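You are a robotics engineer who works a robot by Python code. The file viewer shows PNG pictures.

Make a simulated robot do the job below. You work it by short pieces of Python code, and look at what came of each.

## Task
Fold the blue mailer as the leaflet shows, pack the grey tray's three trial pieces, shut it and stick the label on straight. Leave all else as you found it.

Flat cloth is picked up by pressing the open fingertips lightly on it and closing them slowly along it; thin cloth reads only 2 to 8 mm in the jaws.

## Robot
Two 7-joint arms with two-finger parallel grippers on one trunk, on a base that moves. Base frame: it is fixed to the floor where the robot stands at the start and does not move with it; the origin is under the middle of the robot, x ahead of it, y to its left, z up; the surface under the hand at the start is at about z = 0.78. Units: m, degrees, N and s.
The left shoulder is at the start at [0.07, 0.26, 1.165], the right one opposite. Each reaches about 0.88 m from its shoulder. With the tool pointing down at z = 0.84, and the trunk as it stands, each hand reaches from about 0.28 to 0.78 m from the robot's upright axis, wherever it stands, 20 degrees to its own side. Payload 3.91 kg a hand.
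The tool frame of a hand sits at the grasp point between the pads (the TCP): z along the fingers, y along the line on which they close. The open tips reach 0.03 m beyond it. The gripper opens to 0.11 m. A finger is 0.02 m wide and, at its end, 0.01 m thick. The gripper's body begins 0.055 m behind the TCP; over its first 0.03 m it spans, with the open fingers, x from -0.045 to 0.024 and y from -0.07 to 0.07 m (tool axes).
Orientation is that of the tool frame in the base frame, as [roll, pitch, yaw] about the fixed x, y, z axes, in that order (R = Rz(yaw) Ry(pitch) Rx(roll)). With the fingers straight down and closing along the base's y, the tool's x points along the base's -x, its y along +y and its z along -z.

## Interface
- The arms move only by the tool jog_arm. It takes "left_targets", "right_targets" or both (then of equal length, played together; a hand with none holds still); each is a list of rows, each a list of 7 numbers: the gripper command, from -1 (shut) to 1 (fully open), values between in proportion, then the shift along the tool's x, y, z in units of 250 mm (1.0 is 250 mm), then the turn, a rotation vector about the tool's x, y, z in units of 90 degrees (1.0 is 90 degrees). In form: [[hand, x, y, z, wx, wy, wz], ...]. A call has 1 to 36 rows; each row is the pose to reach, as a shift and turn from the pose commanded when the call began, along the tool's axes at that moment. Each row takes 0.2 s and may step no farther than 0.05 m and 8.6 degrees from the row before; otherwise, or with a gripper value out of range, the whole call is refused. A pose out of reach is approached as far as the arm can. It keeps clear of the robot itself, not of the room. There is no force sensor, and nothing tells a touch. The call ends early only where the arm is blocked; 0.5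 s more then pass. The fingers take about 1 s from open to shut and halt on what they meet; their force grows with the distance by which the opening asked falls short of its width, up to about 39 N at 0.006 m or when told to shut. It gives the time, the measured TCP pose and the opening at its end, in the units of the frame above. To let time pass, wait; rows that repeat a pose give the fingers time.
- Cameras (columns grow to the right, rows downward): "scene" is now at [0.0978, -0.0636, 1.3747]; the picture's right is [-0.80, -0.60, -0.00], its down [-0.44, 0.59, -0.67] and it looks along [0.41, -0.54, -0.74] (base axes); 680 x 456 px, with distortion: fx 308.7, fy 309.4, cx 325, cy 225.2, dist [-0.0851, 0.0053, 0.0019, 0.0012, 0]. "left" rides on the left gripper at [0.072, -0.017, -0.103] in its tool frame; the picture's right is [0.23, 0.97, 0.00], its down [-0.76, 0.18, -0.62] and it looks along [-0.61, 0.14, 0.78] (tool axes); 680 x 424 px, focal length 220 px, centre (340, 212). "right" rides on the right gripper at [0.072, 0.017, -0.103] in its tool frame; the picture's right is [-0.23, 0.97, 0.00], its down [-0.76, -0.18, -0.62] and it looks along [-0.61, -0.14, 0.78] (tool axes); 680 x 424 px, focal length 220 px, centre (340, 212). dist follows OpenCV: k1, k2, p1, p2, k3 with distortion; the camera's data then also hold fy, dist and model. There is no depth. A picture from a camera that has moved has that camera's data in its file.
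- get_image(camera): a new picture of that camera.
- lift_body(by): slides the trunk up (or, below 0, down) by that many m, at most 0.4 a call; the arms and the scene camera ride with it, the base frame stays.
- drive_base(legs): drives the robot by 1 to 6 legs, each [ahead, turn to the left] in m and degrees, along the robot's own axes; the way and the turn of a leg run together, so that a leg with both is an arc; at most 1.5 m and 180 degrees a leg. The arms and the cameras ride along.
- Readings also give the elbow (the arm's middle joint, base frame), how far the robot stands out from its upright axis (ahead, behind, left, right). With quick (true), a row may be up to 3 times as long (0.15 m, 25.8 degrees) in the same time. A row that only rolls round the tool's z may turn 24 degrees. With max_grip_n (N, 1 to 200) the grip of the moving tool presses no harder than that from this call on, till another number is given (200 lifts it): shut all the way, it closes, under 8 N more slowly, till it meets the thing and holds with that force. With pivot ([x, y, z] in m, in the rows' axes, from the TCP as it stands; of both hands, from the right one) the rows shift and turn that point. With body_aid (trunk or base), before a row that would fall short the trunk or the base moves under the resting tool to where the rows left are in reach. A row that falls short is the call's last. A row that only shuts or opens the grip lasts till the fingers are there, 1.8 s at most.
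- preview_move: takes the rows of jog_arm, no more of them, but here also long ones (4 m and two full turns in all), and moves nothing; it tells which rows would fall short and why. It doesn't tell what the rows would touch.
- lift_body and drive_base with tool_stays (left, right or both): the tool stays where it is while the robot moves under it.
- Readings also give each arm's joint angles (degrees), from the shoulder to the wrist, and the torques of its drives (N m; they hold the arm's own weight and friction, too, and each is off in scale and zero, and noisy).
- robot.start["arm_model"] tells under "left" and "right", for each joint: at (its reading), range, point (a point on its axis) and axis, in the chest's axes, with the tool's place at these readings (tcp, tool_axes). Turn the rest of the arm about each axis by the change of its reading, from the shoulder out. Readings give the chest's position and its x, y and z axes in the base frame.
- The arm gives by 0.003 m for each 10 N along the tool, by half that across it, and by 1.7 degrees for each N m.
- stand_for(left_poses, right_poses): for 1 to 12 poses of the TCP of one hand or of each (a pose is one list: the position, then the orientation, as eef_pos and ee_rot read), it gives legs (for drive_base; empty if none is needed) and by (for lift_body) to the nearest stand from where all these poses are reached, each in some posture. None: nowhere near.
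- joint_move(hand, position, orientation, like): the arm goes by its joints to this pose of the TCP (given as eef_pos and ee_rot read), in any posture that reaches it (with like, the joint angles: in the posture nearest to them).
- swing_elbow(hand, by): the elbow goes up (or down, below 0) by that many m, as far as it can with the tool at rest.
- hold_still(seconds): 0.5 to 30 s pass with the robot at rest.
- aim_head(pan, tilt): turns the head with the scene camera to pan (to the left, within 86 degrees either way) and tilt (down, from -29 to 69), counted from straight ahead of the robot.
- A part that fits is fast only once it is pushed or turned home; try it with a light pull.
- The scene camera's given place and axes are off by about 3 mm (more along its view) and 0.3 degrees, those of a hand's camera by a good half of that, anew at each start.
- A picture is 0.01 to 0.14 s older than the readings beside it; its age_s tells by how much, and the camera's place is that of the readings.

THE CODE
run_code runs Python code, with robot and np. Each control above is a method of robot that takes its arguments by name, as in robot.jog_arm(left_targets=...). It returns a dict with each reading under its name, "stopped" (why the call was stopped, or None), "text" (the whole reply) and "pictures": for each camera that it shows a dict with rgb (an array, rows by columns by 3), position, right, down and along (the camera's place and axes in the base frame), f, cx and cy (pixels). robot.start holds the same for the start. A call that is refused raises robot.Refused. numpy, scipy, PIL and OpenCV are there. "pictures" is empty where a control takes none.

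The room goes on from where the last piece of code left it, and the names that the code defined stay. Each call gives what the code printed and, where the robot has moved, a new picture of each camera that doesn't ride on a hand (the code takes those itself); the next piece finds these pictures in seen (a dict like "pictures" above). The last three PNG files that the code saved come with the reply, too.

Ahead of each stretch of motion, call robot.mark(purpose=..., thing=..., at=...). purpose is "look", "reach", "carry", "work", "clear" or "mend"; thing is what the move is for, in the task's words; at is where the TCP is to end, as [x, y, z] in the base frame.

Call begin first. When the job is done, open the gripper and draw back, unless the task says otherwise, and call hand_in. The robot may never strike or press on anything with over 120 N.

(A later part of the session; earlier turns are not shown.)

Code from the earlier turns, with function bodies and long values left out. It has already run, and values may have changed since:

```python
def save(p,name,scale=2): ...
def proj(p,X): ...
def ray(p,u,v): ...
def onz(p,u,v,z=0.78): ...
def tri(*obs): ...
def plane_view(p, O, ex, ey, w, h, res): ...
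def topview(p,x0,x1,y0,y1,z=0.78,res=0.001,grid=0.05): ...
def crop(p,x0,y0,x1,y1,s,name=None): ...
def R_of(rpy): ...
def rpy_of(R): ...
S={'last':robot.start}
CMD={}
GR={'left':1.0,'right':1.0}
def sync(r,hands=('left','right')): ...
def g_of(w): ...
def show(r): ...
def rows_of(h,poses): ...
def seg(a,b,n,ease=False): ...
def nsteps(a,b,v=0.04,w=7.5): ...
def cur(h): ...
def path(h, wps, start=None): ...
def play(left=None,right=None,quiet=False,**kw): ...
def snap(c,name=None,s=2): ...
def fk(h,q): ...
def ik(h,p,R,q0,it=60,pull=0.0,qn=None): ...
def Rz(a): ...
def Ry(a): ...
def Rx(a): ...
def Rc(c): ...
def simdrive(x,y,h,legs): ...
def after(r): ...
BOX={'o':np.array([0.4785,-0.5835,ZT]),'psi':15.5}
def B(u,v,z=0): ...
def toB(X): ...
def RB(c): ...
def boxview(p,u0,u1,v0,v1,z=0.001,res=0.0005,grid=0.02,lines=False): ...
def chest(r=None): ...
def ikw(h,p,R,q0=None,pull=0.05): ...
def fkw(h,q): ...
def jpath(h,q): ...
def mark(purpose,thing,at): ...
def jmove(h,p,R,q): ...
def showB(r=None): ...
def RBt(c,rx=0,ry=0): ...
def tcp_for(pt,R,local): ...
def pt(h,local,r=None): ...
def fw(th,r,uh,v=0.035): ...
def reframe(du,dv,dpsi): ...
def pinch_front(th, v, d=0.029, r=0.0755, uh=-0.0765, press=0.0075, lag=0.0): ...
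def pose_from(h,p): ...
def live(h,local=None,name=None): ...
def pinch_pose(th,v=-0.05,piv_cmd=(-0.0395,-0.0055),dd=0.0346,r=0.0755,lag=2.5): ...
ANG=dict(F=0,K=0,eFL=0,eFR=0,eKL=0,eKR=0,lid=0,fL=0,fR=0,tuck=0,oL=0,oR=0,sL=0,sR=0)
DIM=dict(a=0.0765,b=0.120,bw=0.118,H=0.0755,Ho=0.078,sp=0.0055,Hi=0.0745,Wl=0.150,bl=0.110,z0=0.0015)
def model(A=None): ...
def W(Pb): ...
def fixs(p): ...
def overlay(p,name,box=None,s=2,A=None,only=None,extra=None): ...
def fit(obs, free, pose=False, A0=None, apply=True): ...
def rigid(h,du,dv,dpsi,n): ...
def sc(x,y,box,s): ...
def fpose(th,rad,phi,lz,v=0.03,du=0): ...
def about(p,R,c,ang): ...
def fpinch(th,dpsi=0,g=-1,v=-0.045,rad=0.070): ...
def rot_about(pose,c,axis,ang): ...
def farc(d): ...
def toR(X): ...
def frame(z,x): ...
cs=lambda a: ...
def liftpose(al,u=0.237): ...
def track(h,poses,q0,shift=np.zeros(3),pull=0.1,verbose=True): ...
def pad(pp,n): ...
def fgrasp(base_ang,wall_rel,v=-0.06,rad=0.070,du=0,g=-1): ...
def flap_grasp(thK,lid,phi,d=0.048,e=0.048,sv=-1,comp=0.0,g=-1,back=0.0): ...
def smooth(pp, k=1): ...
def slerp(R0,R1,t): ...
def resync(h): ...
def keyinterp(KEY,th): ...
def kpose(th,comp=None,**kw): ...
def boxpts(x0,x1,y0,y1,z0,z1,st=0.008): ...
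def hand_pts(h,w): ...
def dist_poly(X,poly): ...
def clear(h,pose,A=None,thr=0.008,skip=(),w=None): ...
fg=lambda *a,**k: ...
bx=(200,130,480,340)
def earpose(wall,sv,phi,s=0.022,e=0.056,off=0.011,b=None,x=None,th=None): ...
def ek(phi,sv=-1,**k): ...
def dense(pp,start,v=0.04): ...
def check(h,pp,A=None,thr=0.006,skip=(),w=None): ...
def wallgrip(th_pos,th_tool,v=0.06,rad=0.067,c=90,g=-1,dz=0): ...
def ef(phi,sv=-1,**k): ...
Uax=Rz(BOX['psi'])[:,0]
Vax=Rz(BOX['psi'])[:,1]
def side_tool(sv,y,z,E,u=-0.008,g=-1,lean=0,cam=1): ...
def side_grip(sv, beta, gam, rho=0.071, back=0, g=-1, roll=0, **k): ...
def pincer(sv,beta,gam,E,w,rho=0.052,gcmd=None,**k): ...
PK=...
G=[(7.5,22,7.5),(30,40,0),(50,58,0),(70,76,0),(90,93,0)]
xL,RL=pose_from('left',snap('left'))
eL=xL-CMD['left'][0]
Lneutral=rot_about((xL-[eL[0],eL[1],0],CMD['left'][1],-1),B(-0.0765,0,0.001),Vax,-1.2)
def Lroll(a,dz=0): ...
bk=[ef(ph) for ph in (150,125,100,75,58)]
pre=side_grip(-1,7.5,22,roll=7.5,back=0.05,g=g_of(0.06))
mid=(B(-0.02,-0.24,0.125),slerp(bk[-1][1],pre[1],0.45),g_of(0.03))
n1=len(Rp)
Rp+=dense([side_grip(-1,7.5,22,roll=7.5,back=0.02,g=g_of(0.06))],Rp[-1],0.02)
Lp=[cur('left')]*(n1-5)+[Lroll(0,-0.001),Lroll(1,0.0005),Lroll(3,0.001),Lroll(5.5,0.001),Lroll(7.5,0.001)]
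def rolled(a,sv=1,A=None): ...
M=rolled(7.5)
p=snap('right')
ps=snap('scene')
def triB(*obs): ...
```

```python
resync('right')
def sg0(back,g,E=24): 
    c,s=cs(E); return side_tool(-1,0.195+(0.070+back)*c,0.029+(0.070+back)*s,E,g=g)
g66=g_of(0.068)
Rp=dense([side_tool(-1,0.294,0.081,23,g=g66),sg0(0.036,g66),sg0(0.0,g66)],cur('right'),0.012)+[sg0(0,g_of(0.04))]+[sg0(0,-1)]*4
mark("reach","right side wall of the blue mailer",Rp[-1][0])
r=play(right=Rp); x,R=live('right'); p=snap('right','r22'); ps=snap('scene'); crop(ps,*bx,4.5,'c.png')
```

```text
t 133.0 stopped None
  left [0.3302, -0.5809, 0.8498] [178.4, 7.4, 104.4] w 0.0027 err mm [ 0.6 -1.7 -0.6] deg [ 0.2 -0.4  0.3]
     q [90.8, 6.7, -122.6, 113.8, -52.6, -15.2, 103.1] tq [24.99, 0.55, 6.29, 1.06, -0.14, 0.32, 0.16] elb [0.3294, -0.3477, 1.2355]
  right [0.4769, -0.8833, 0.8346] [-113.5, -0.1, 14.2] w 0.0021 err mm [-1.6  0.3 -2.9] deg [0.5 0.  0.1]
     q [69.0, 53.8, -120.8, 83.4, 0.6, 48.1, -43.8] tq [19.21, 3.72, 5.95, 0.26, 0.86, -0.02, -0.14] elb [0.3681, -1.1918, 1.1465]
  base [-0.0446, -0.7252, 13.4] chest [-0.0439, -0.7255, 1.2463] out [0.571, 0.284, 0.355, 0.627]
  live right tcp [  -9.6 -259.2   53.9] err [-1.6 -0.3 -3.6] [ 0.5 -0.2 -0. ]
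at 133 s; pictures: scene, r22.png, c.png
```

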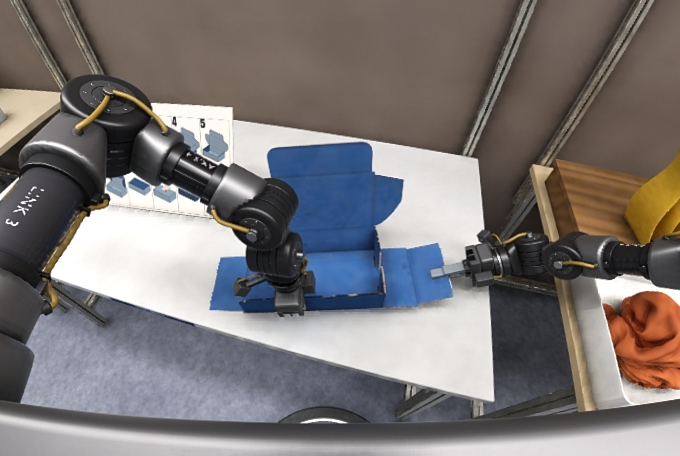

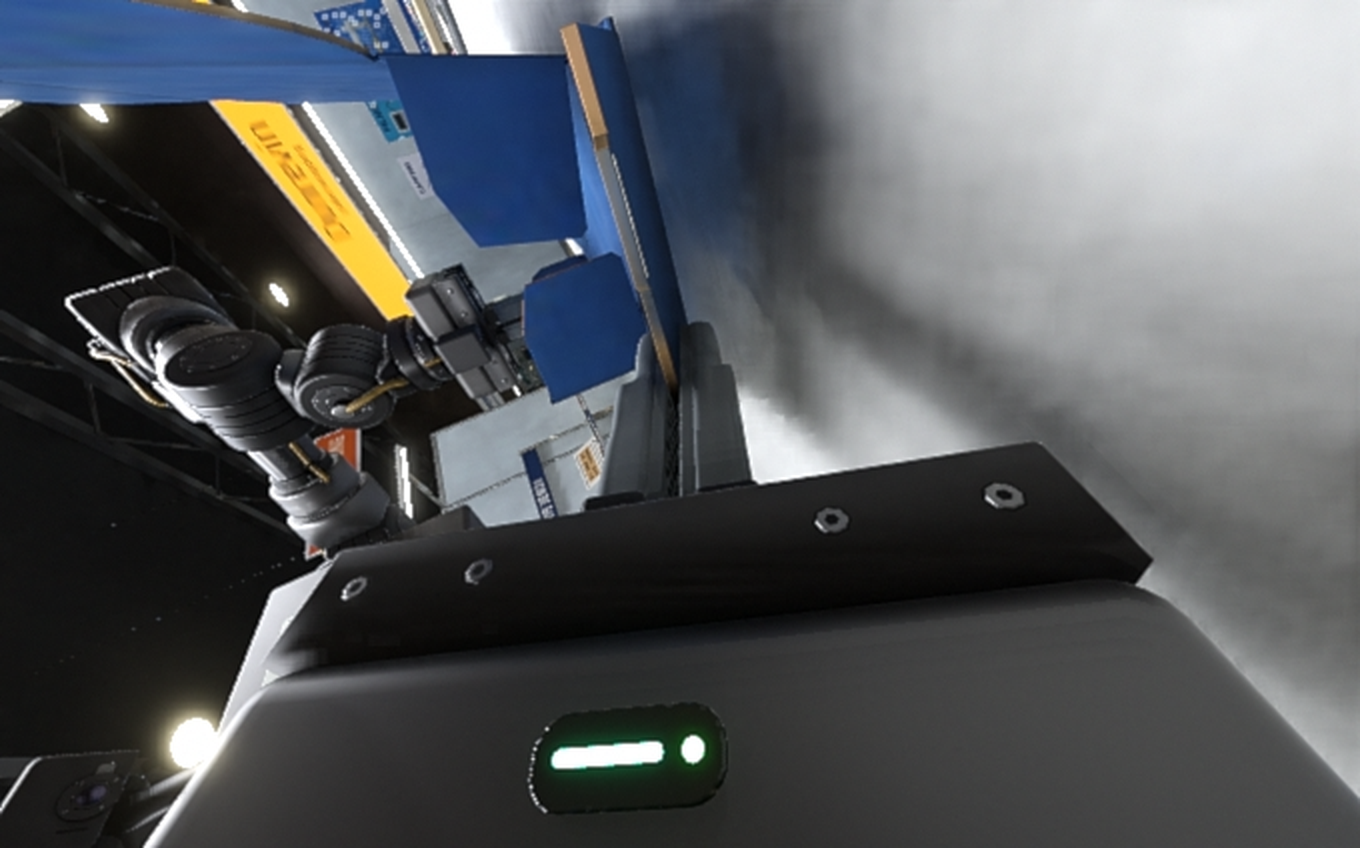

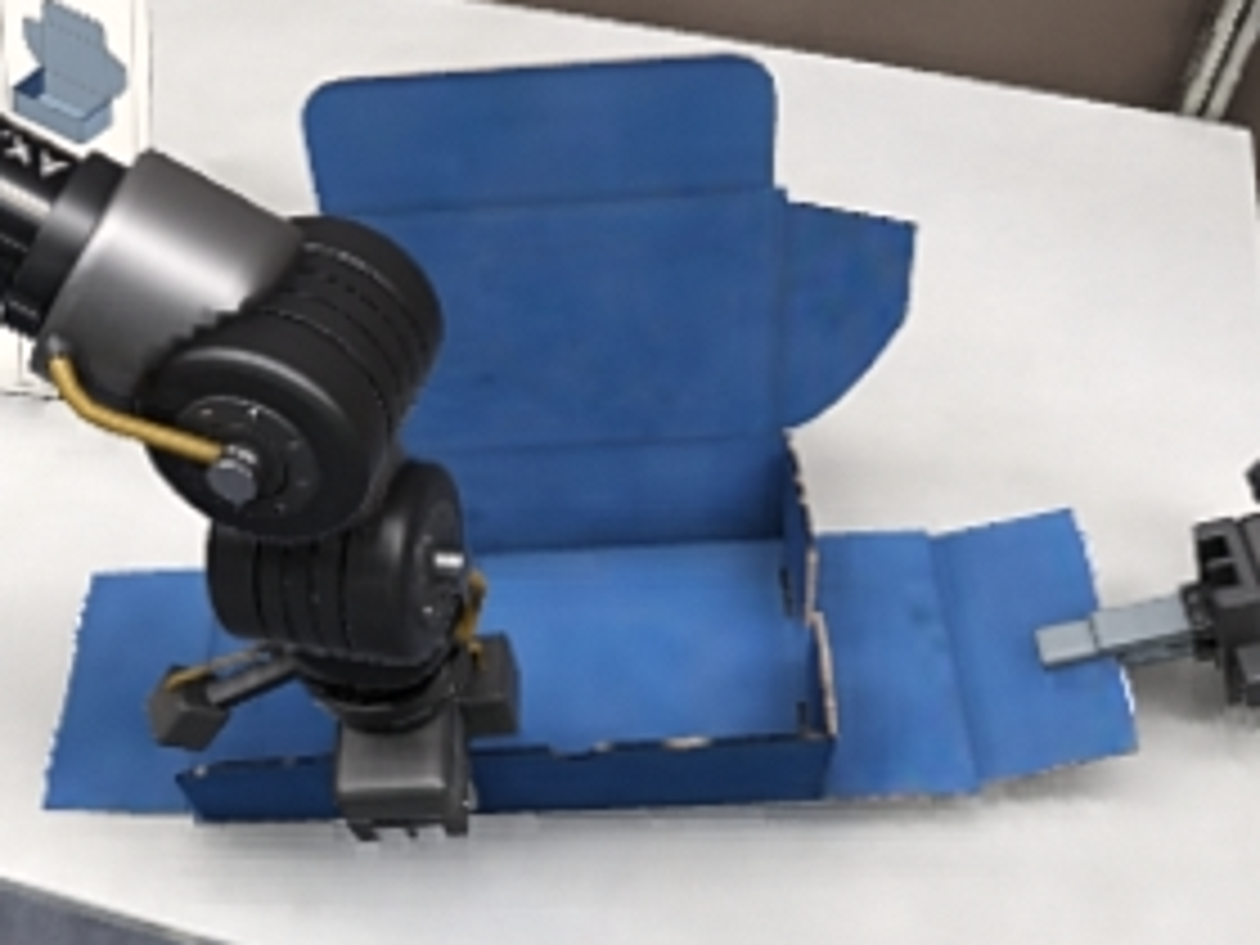

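```python
CMD['right']=(x,R)
rho=np.hypot(0.2592-0.1955,0.0539-0.0265); print(rho)
def sgR(b_,g_,dy=0,**k):
    q=side_grip(-1,b_,g_,rho=0.0695,u=-0.0096,**k); return (q[0]+Vax*dy,q[1],q[2])
Rp=[sgR(9,26,roll=3.5,dy=0.004),sgR(14,29,roll=2,dy=0.003),sgR(21,33,roll=0.7,dy=0.002),sgR(29,38,dy=0.002),sgR(37,44,dy=0.002),sgR(45,51,dy=0.002)]
print(np.round(toB(Rp[0][0])*1000,1))
Lp=[Lroll(5.5,0.001),Lroll(3,0.001),Lroll(1,0.0),Lroll(0,-0.002),Lroll(0,-0.005),Lroll(0,-0.005)]
mark("work","right side wall of the blue mailer",sgR(90,93)[0])
r=play(left=Lp,right=Rp); live('left'); live('right'); A=dict(oR=45,sR=6,F=88.5)
p=snap('right'); overlay(p,'a.png',A=A); ps=snap('scene'); overlay(ps,'c.png',bx,4.5,A=A); pl=snap('left'); overlay(pl,'b.png',A=A)
```

```text
0.0693429881098298
[  -9.6 -260.3   60.2]
t 134.6 stopped None
  left [0.332, -0.5884, 0.8425] [178.2, 0.2, 104.3] w 0.0027 err mm [ 0.3 -0.8  4.9] deg [-0.  -0.6  0.2]
     q [90.8, -0.3, -123.2, 109.1, -58.3, -11.3, 107.3] tq [18.72, -0.5, 2.13, 0.48, -0.46, 0.79, 0.18] elb [0.3409, -0.3944, 1.2337]
  right [0.466, -0.846, 0.8957] [-141.8, -0.2, 14.1] w 0.0021 err mm [-1.6  0.8  1.2] deg [-0.7 -0.4 -0. ]
     q [92.8, 51.4, -126.5, 107.7, -25.8, 15.0, -35.5] tq [22.46, -0.17, 8.9, 1.52, 1.0, 0.84, -0.21] elb [0.399, -1.1736, 1.2428]
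  base [-0.0446, -0.7252, 13.4] chest [-0.0442, -0.7231, 1.2468] out [0.568, 0.284, 0.329, 0.622]
  live left tcp [-76.7  63.2  63.9] err [ 1.3 -0.7  6.3] [-0.4 -0.7  0. ] 
  live right tcp [ -10.7 -219.3  117.2] err [-1.1  1.2  2.8] [-0.7 -0.3 -0.2]
at 135 s; pictures: scene, a.png, c.png, b.png
```

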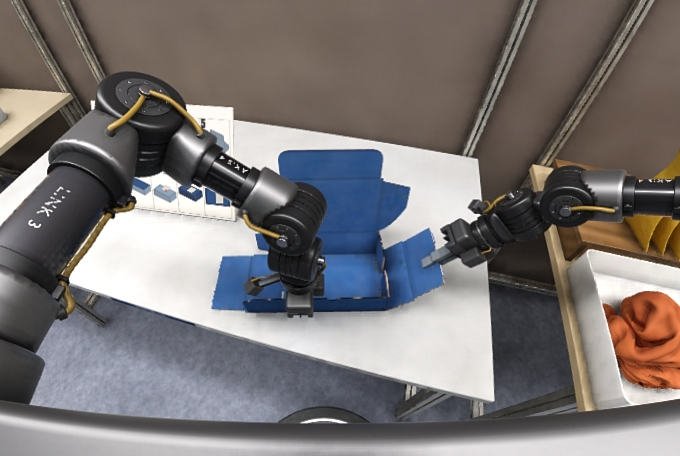

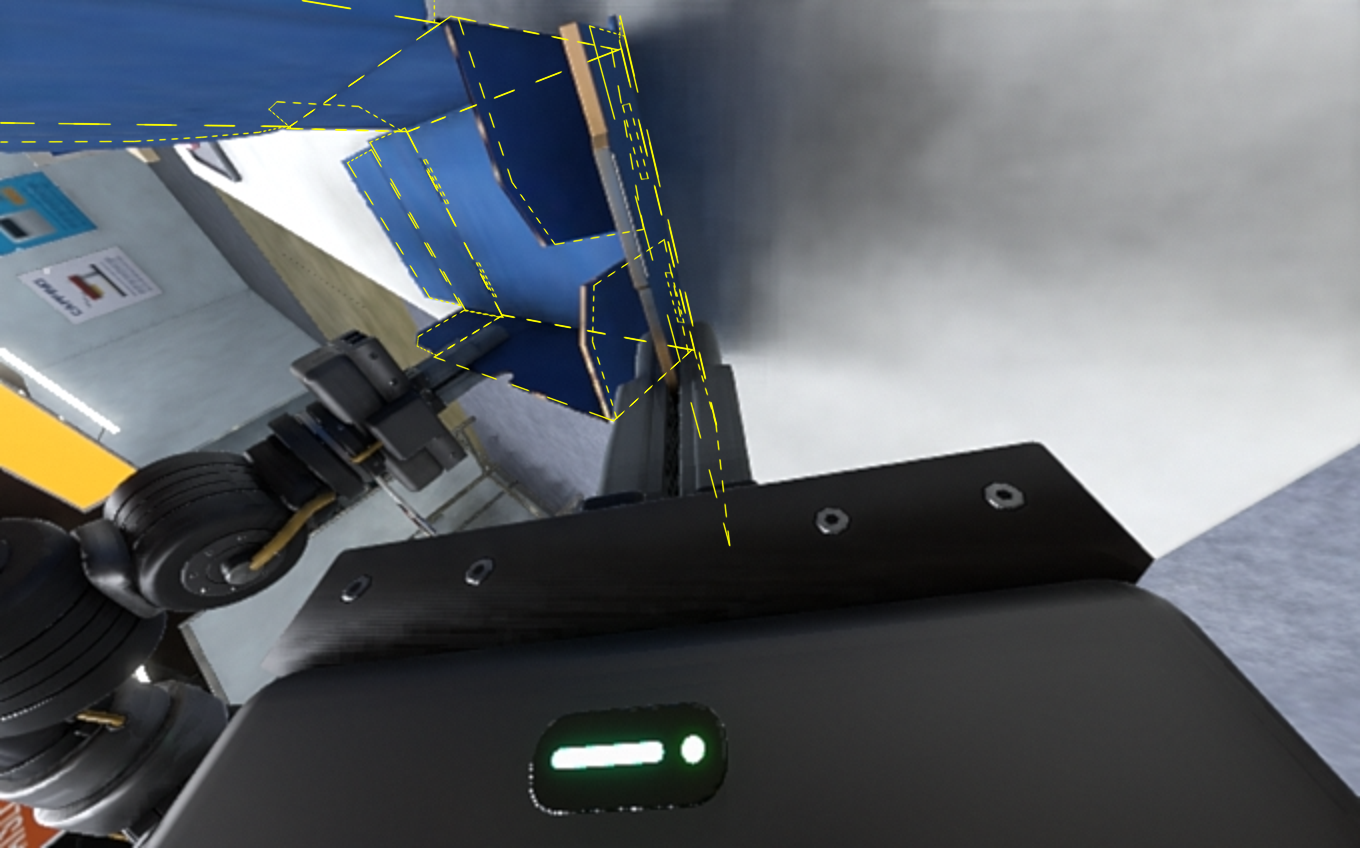

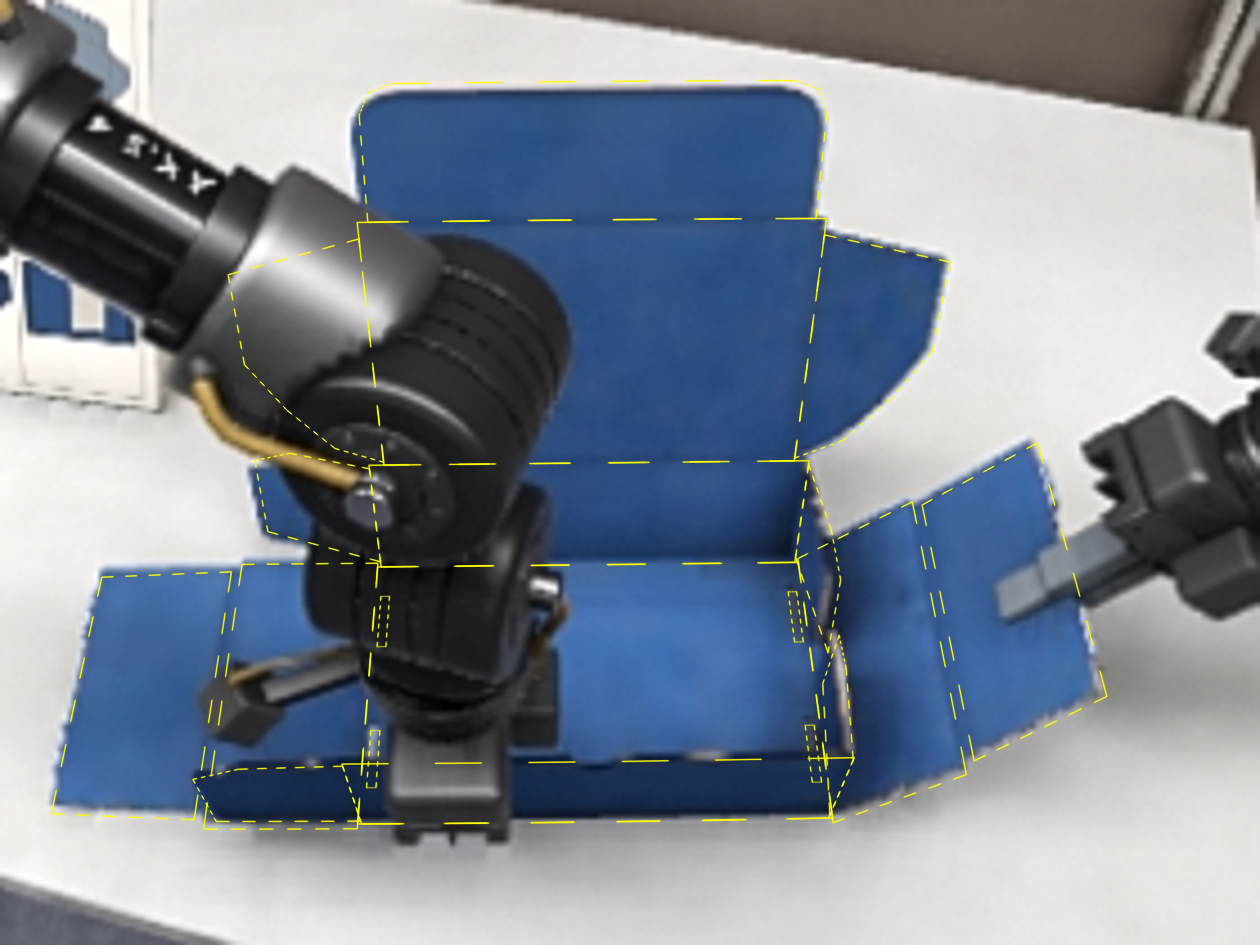

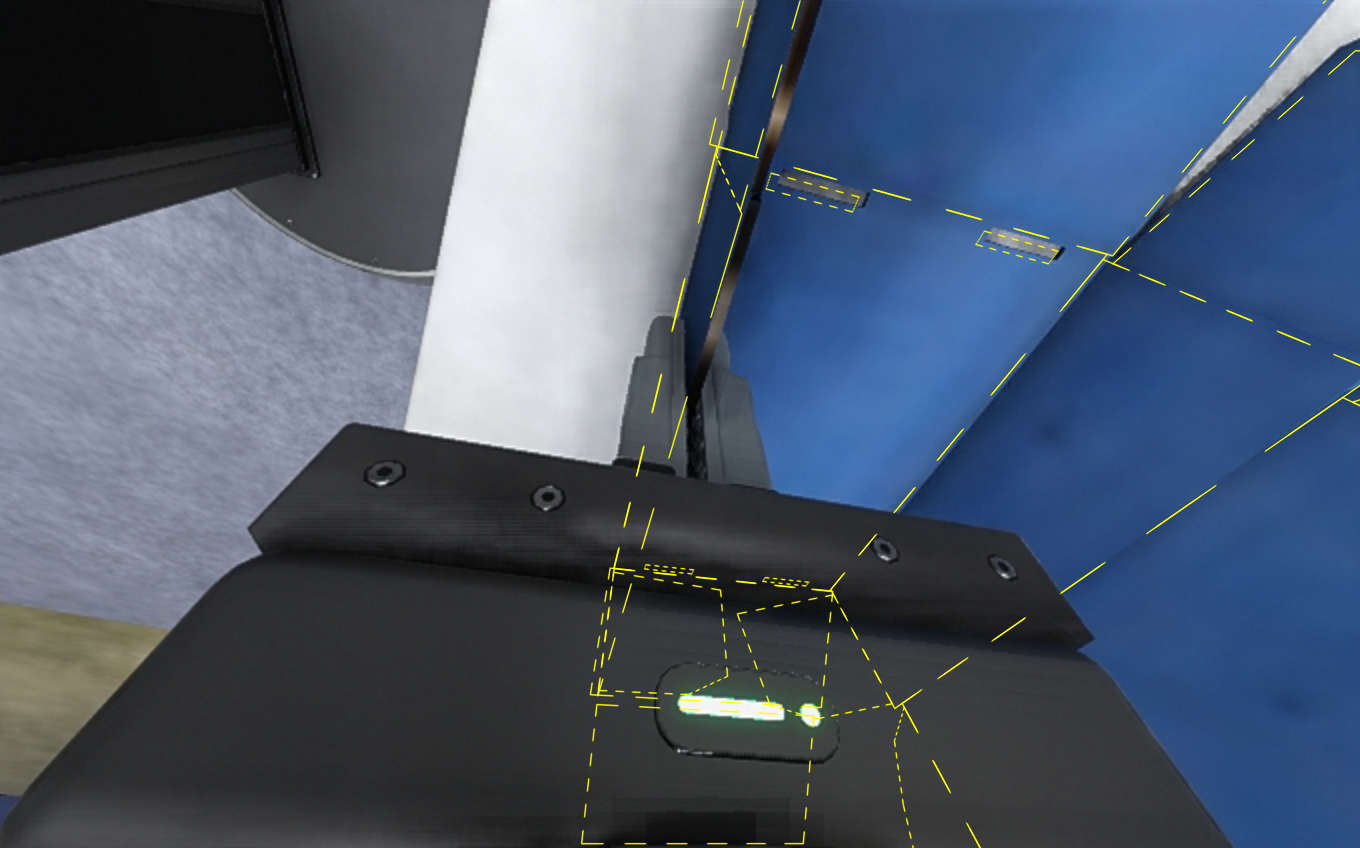

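```python
reframe(0.0005,0.002,0); ANG.update(eKR=89,eFR=89,F=89,K=78)
CMD['right']=(CMD['right'][0]+np.array([0,0,0.0015]),CMD['right'][1])
Rp=[sgR(b_,g_) for b_,g_ in ((52,58),(59,65),(66,72),(73,79),(80,86),(86,92),(90,97))]
mark("work","right side wall of the blue mailer",Rp[-1][0])
r=play(right=Rp); A=dict(oR=90,sR=7); p=snap('right'); overlay(p,'a.png',A=A); live('right')
Rp=[sgR(b_,g_) for b_,g_ in ((83,89),(75,81),(67,73),(59,66))]+[sgR(53,60,g=g_of(0.03)),sgR(50,57,g=g_of(0.06),back=0.01),sgR(50,53,g=g_of(0.072),back=0.045)]
mark("clear","right side wall of the blue mailer",Rp[-1][0])
r=play(right=Rp); A=dict(oR=48,sR=10); p=snap('right'); overlay(p,'b.png',A=A); ps=snap('scene'); overlay(ps,'c.png',bx,4.5,A=A)
```

```text
t 136.7 stopped None
  left [0.3323, -0.5905, 0.8419] [178.1, -0.2, 104.4] w 0.0027 err mm [ 0.6 -2.9  4.3] deg [ 0.4 -0.6  0.3]
     q [90.8, -0.6, -123.4, 108.9, -58.7, -11.1, 107.6] tq [18.65, -0.47, 3.16, 0.77, -0.01, 0.65, 0.1] elb [0.3379, -0.3948, 1.2353]
  right [0.4404, -0.7396, 0.9329] [172.5, -0.2, 14.4] w 0.0021 err mm [-0.4 -0.9 -0.8] deg [-0.4 -0.3  0.3]
     q [105.2, 7.5, -124.9, 107.8, -62.0, 5.6, 5.5] tq [26.6, 0.12, 7.41, -1.72, 0.08, 0.04, -0.03] elb [0.4508, -0.8987, 1.3283]
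  base [-0.0446, -0.7252, 13.4] chest [-0.0445, -0.7243, 1.2453] out [0.567, 0.284, 0.327, 0.358]
  live right tcp [  -9.7 -111.4  153.2] err [-0.1 -0.2 -0.5] [-0.6 -0.4  0.3] 
t 139.3 stopped None
  left [0.3321, -0.5901, 0.8414] [178.2, -0.1, 104.4] w 0.0027 err mm [ 0.4 -2.5  3.8] deg [ 0.2 -0.6  0.3]
     q [90.5, -0.5, -123.5, 108.7, -58.4, -11.3, 107.3] tq [20.15, -0.76, 3.98, 0.6, -0.01, 0.72, 0.17] elb [0.3399, -0.3954, 1.2356]
  right [0.4698, -0.8663, 0.9373] [-143.6, 0.1, 14.2] w 0.0718 err mm [-3.1 -0.3  0.6] deg [-0.6 -0.   0.1]
     q [96.9, 55.5, -121.3, 110.7, -35.5, 16.9, -34.7] tq [20.51, -2.32, 8.47, 1.29, 0.97, 0.22, -0.19] elb [0.3831, -1.1942, 1.2617]
  base [-0.0446, -0.7252, 13.4] chest [-0.0433, -0.7247, 1.2501] out [0.568, 0.284, 0.328, 0.638]
at 139 s; pictures: scene, a.png, b.png, c.png
```

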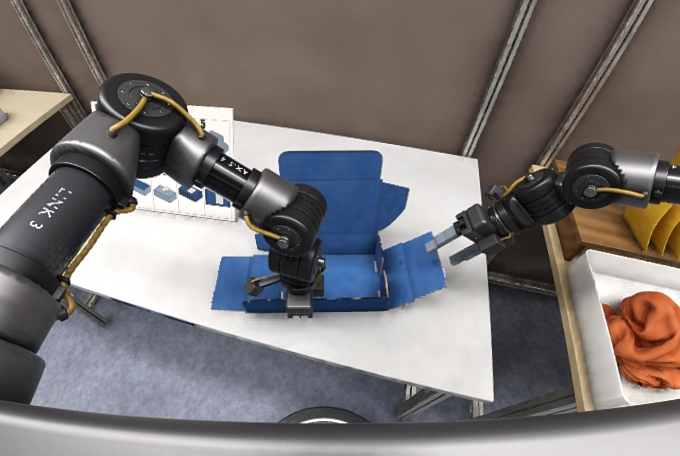

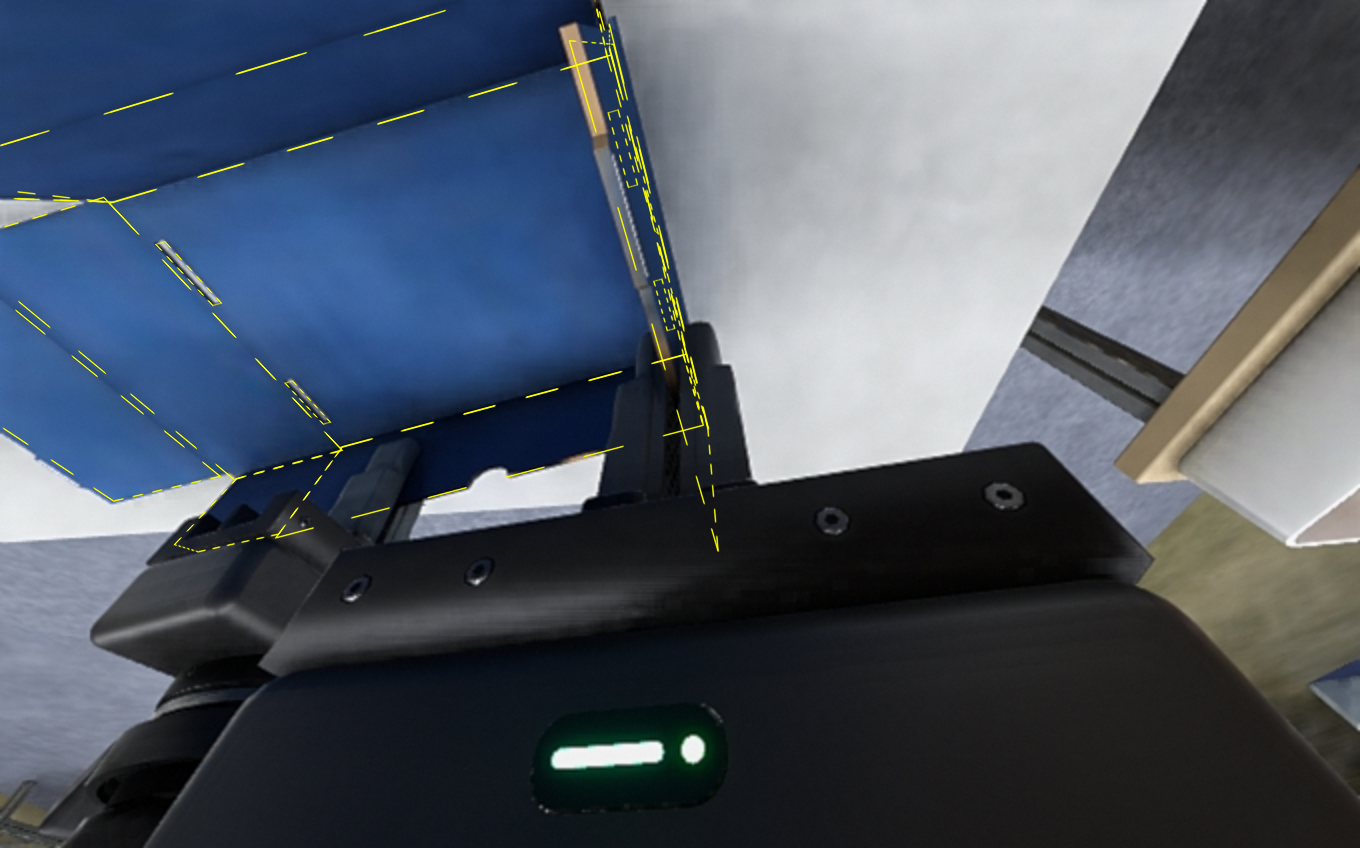

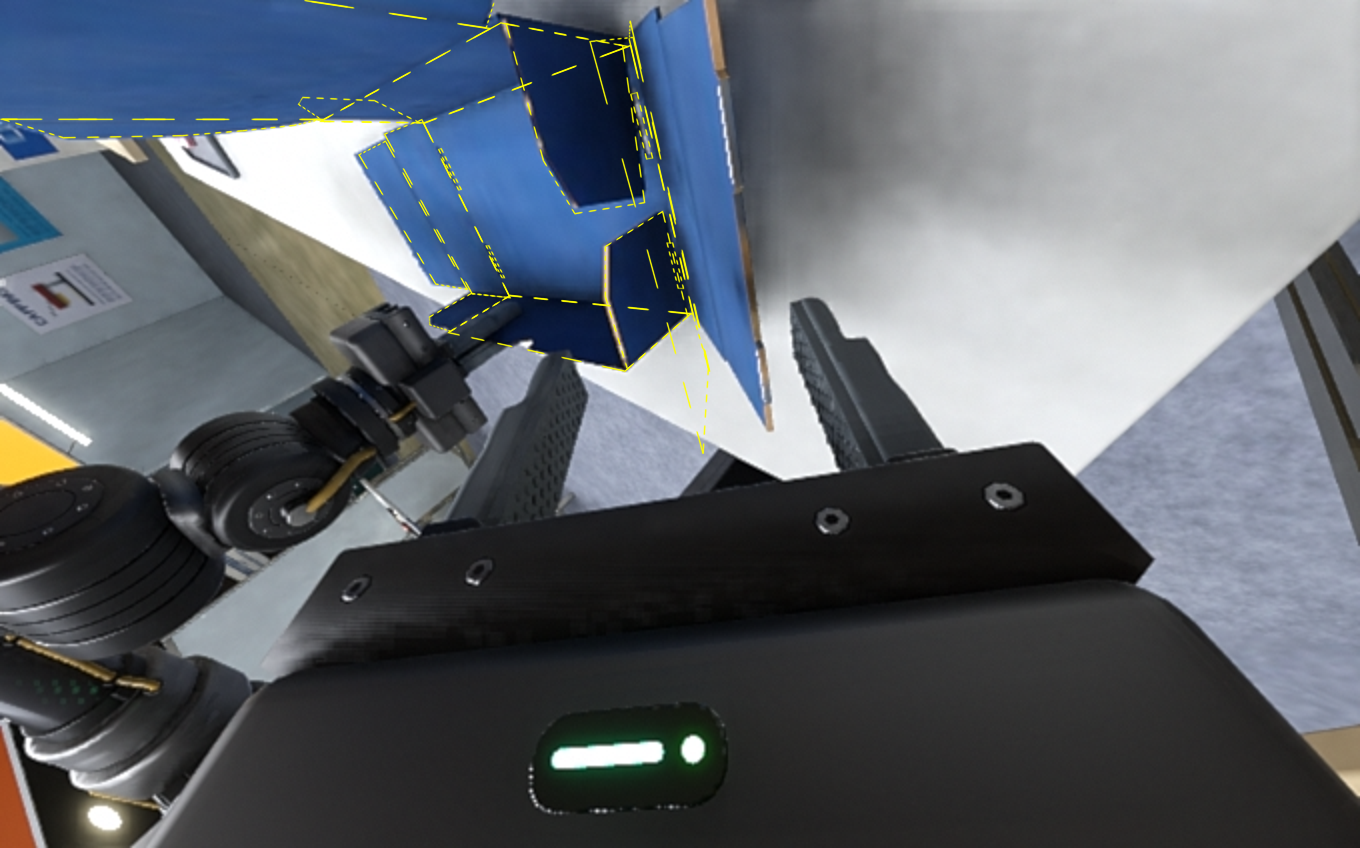

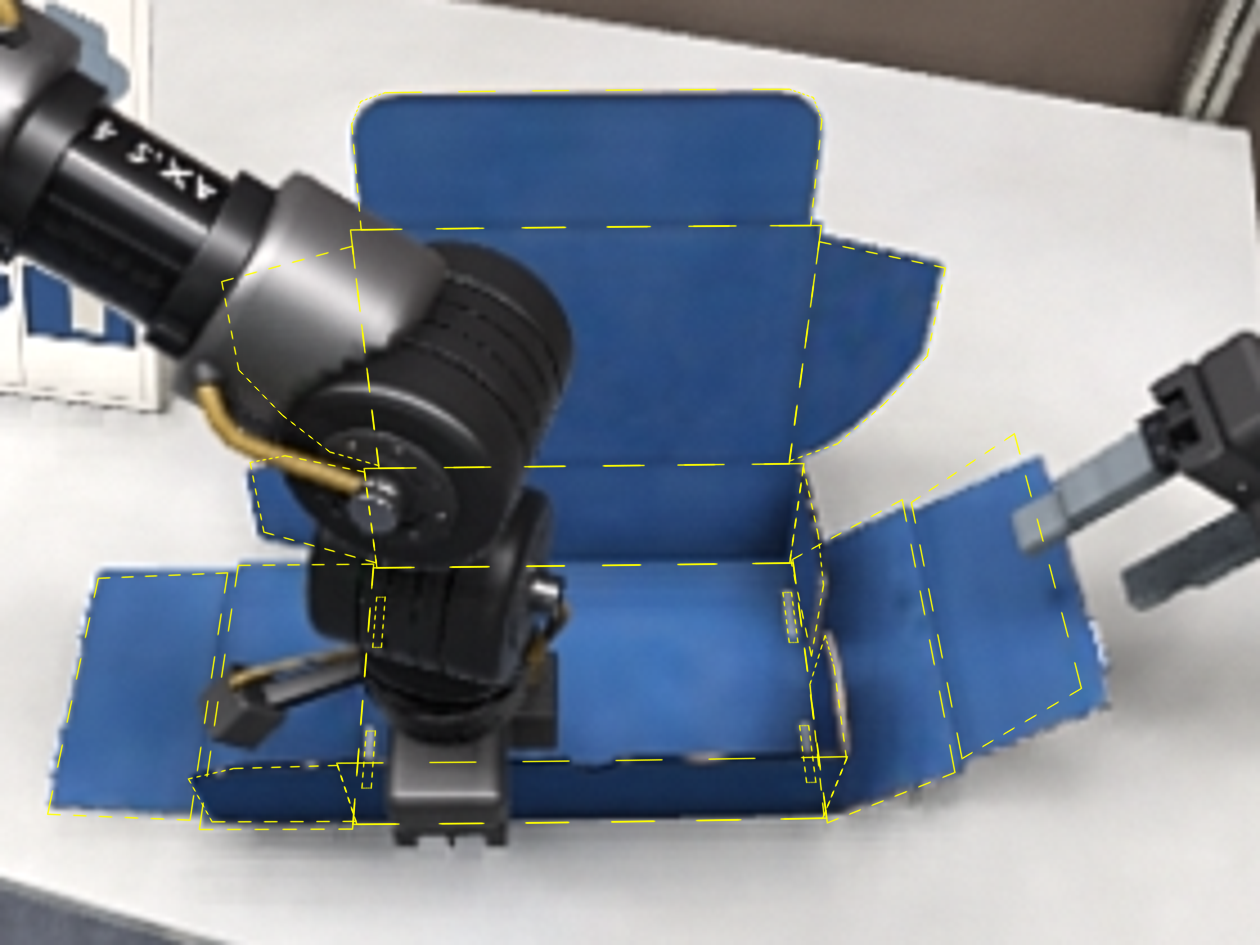

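```python
obs=[(ps,'iR',1,*sc(1041,458,bx,4.5)),(ps,'iR',2,*sc(1111,705,bx,4.5)),(p,'iR',2,384,213),(p,'oR',1,328,5),(p,'F',2,313,185),(p,'iL',1,179,77),(p,'K',2,250,8)]
fit(obs,['oR','sR'],pose=True,A0=dict(oR=43,sR=0),apply=True)
def tipB(y,z,E,w,sv=-1,**k):
    c,s=cs(E); toA=np.array([s,-c]); tcp=np.array([y,z])+(0.008+w/2)*toA+0.03*np.array([c,s])
    return side_tool(sv,tcp[0],tcp[1],E,g=g_of(w),**k)
resync('right')
PK=[(44,44,24,0.045),(52,55,22,0.055),(62,69,20,0.065),(73,85,20,0.072),(83,102,20,0.072),(90,118,23,0.072),(90,128,29,0.072),(90,138,35,0.072),(90,148,43,0.072),(90,158,49,0.072),(90,168,54,0.072),(90,180,61,0.068)]
first=pincer(-1,*PK[0],rho=0.055,lean=6)[0]
app=smooth([cur('right')]+dense([tipB(0.245,0.145,40,0.055,lean=3),tipB(0.262,0.105,28,0.045,lean=6),tipB(0.252,0.084,24,0.045,lean=6),first],cur('right'),0.025))[1:]
check('right',app,thr=0.006)
rollA=dense([pincer(-1,*k,rho=0.054,lean=6)[0] for k in PK[1:]],first,0.02)
print(len(app),len(rollA),robot.preview_move(right_targets=rows_of('right',app+rollA))['text'])
for k in PK: print(k,np.round(pincer(-1,*k,rho=0.054)[1]*1000))
```

```text
{'oR': np.float64(39.3), 'sR': np.float64(4.4), 'du': np.float64(0.9), 'dv': np.float64(1.0), 'dpsi': np.float64(0.2)} res [ 1.  -0.5  0.9  0.1  0.6  3.1 -0.3 -1.6 -1.7 -0.9 -0.1  0.1 -1.8  1.3]
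  row 8 ['f-/iR 0']
9 16 every row is in reach
(44, 44, 24, 0.045) [238.  43.]
(52, 55, 22, 0.055) [224.  48.]
(62, 69, 20, 0.065) [202.  51.]
(73, 85, 20, 0.072) [176.  55.]
(83, 102, 20, 0.072) [147.  57.]
(90, 118, 23, 0.072) [124.  62.]
(90, 128, 29, 0.072) [122.  61.]
(90, 138, 35, 0.072) [121.  59.]
(90, 148, 43, 0.072) [123.  58.]
(90, 158, 49, 0.072) [123.  56.]
(90, 168, 54, 0.072) [124.  52.]
(90, 180, 61, 0.068) [123.  50.]
at 139 s; pictures: scene
```

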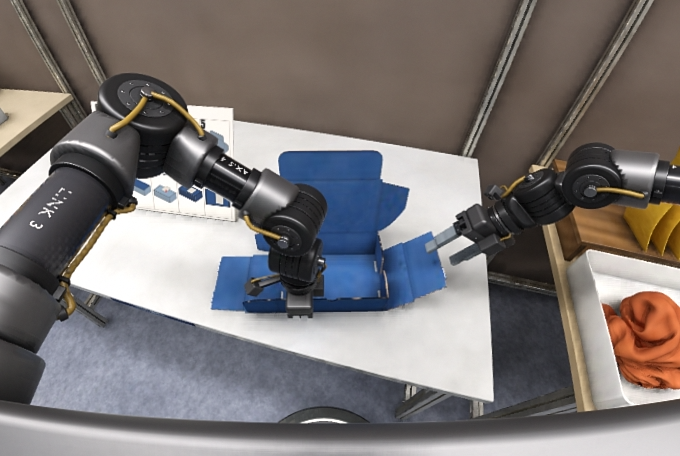

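```python
PK=[(44,44,24,0.045),(52,55,22,0.055),(62,69,20,0.065),(73,85,20,0.072),(83,102,20,0.072),(90,118,24,0.072),(90,128,31,0.072),(90,138,38,0.072),(90,150,46,0.072)]
rollA=dense([pincer(-1,*k,rho=0.054,lean=6)[0] for k in PK[1:]],first,0.02)
mark("work","right side wall of the blue mailer",rollA[-1][0])
r=play(right=app+rollA); A=dict(oR=89,sR=61); p=snap('right'); overlay(p,'a.png',A=A); live('right'); live('left')
ps=snap('scene'); overlay(ps,'c.png',bx,4.5,A=A)
```

```text
t 144.1 stopped None
  left [0.3322, -0.5882, 0.841] [178.1, 0.0, 104.5] w 0.0027 err mm [ 0.5 -0.6  3.4] deg [ 0.2 -0.7  0.4]
     q [90.6, -0.4, -123.4, 108.8, -58.4, -11.4, 107.4] tq [20.48, -1.15, 4.3, 0.87, 0.06, 0.58, 0.06] elb [0.3399, -0.3954, 1.2356]
  right [0.4434, -0.7435, 0.8852] [-135.9, -4.3, 10.6] w 0.0725 err mm [-2.1  1.5 -0.8] deg [-0.1 -0.   0.4]
     q [81.1, 43.9, -115.0, 110.5, -21.0, 0.7, -31.0] tq [21.88, -1.11, 8.18, 3.69, 1.4, 0.13, -0.02] elb [0.4211, -1.1308, 1.1863]
  base [-0.0446, -0.7252, 13.4] chest [-0.0448, -0.7261, 1.2474] out [0.56, 0.284, 0.328, 0.58]
  live right tcp [  -8.6 -119.3  106.9] err [-0.6  0.2  0.9] [-0.  -0.1  0.2] 
  live left tcp [-77.8  60.3  62.5] err [ 1.3 -0.9  4.9] [ 0.  -0.9  0.2]
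at 144 s; pictures: scene, a.png, c.png
```

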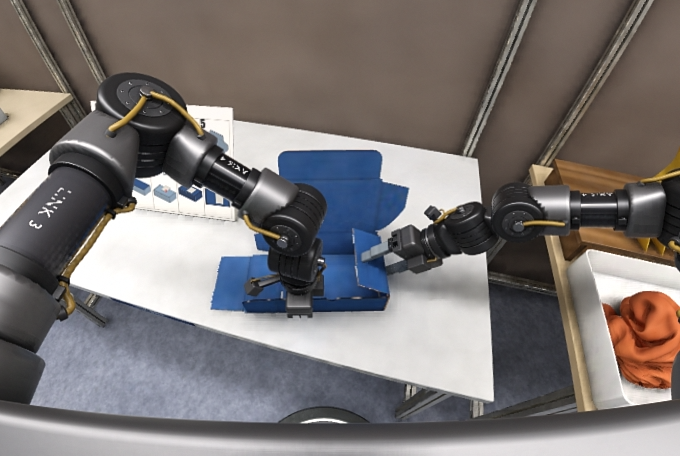

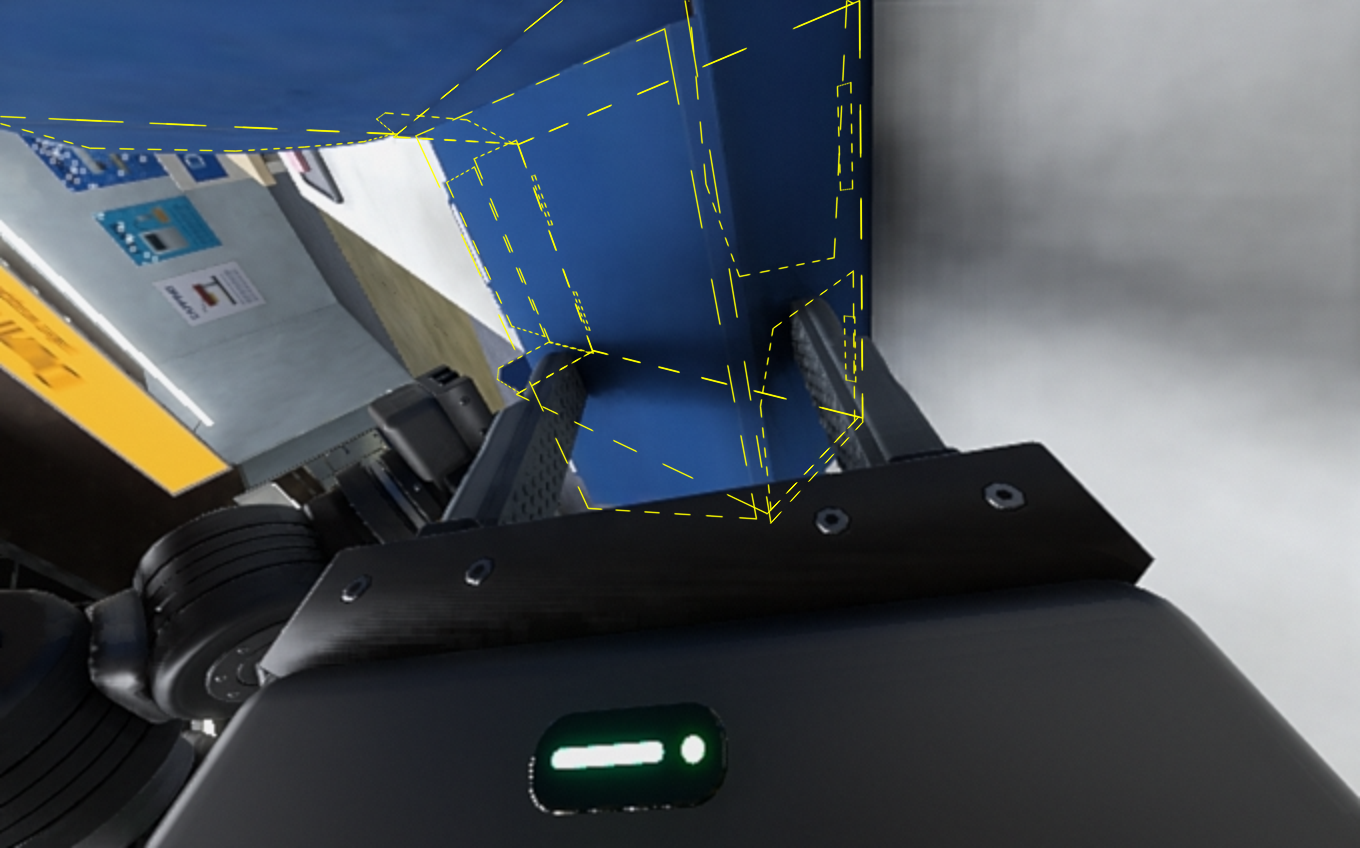

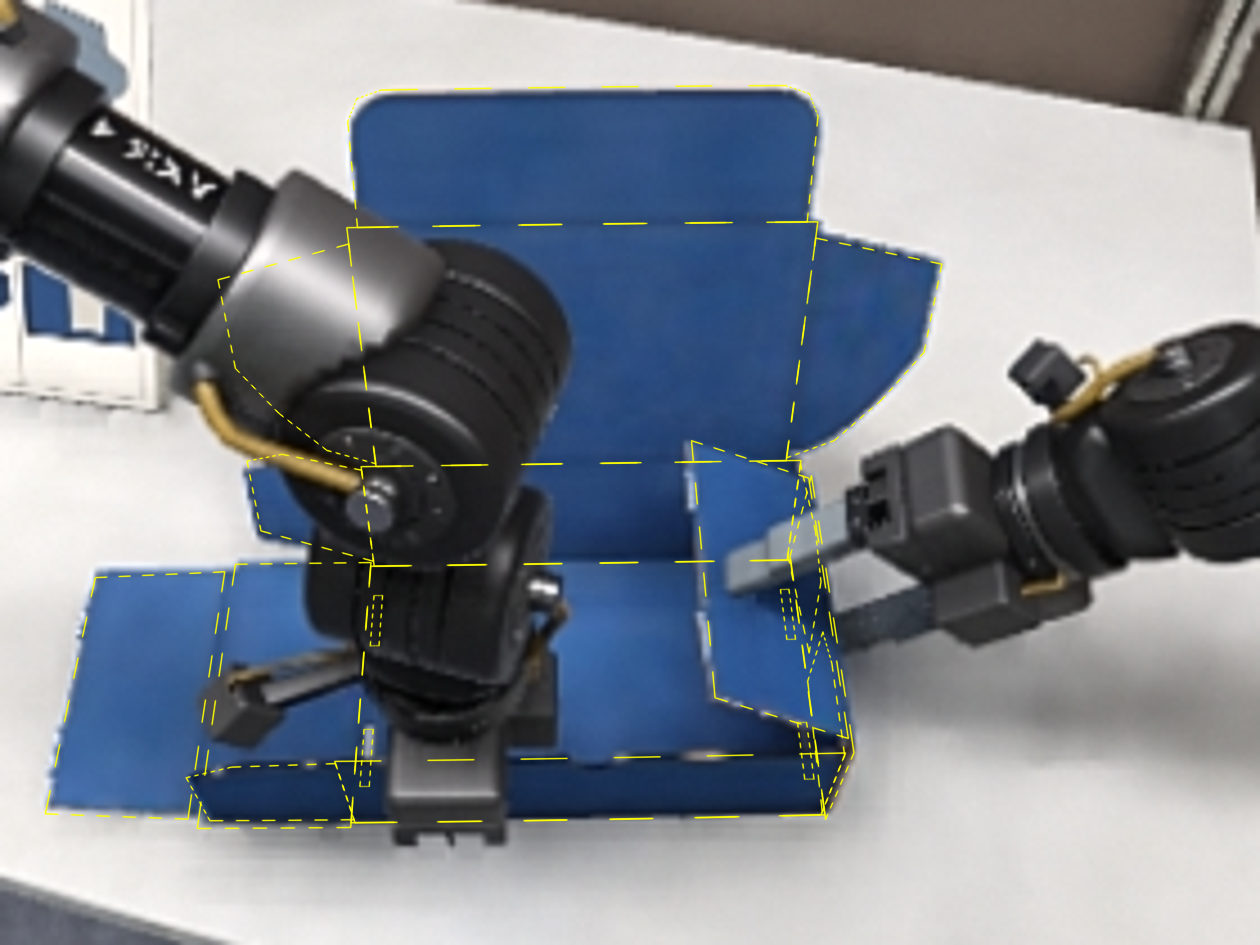

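```python
import inspect
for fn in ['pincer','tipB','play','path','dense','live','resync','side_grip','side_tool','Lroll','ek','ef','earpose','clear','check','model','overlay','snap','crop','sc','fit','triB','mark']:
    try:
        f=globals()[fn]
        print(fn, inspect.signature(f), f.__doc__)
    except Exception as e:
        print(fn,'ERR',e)
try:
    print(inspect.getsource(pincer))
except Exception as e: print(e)
print(BOX,ANG,DIM)
print(CMD,GR)
for c in ['scene','left','right']:
    snap(c,'n_'+c)
```

```text
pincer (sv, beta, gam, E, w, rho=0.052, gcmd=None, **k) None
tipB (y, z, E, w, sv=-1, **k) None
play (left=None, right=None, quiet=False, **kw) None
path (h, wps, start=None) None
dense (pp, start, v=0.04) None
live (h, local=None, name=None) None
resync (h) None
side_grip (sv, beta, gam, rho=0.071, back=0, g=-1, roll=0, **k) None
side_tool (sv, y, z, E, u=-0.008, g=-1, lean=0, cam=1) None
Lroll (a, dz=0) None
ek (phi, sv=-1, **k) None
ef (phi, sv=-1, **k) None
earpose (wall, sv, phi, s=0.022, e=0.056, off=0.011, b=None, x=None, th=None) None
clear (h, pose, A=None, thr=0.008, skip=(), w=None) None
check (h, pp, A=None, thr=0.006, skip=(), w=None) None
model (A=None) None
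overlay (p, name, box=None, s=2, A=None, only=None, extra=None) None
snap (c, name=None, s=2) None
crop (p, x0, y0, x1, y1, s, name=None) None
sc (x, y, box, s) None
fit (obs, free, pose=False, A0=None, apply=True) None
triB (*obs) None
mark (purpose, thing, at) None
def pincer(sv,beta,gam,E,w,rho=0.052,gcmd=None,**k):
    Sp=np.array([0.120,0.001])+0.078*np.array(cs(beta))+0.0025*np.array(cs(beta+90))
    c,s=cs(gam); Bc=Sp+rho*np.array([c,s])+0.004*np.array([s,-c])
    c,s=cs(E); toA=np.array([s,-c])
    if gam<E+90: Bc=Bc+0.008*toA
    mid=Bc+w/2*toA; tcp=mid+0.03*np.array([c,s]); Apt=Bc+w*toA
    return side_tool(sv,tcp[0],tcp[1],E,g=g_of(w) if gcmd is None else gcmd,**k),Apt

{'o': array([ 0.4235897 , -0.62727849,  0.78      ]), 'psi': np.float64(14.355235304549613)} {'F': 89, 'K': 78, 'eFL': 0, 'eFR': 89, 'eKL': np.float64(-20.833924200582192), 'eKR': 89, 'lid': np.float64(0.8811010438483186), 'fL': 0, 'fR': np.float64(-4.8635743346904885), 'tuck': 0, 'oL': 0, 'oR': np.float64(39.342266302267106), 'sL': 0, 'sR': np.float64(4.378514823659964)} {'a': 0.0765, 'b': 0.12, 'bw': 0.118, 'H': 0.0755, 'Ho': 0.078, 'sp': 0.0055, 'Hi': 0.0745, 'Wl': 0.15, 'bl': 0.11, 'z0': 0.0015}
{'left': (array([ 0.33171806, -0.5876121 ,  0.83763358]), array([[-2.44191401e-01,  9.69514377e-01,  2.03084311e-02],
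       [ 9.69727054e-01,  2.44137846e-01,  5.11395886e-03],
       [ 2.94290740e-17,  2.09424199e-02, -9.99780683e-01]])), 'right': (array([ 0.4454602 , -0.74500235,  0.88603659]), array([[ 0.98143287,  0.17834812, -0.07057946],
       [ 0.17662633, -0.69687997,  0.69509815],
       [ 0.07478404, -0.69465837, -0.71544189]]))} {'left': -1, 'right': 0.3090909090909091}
at 144 s; pictures: n_scene.png, n_left.png, n_right.png
```

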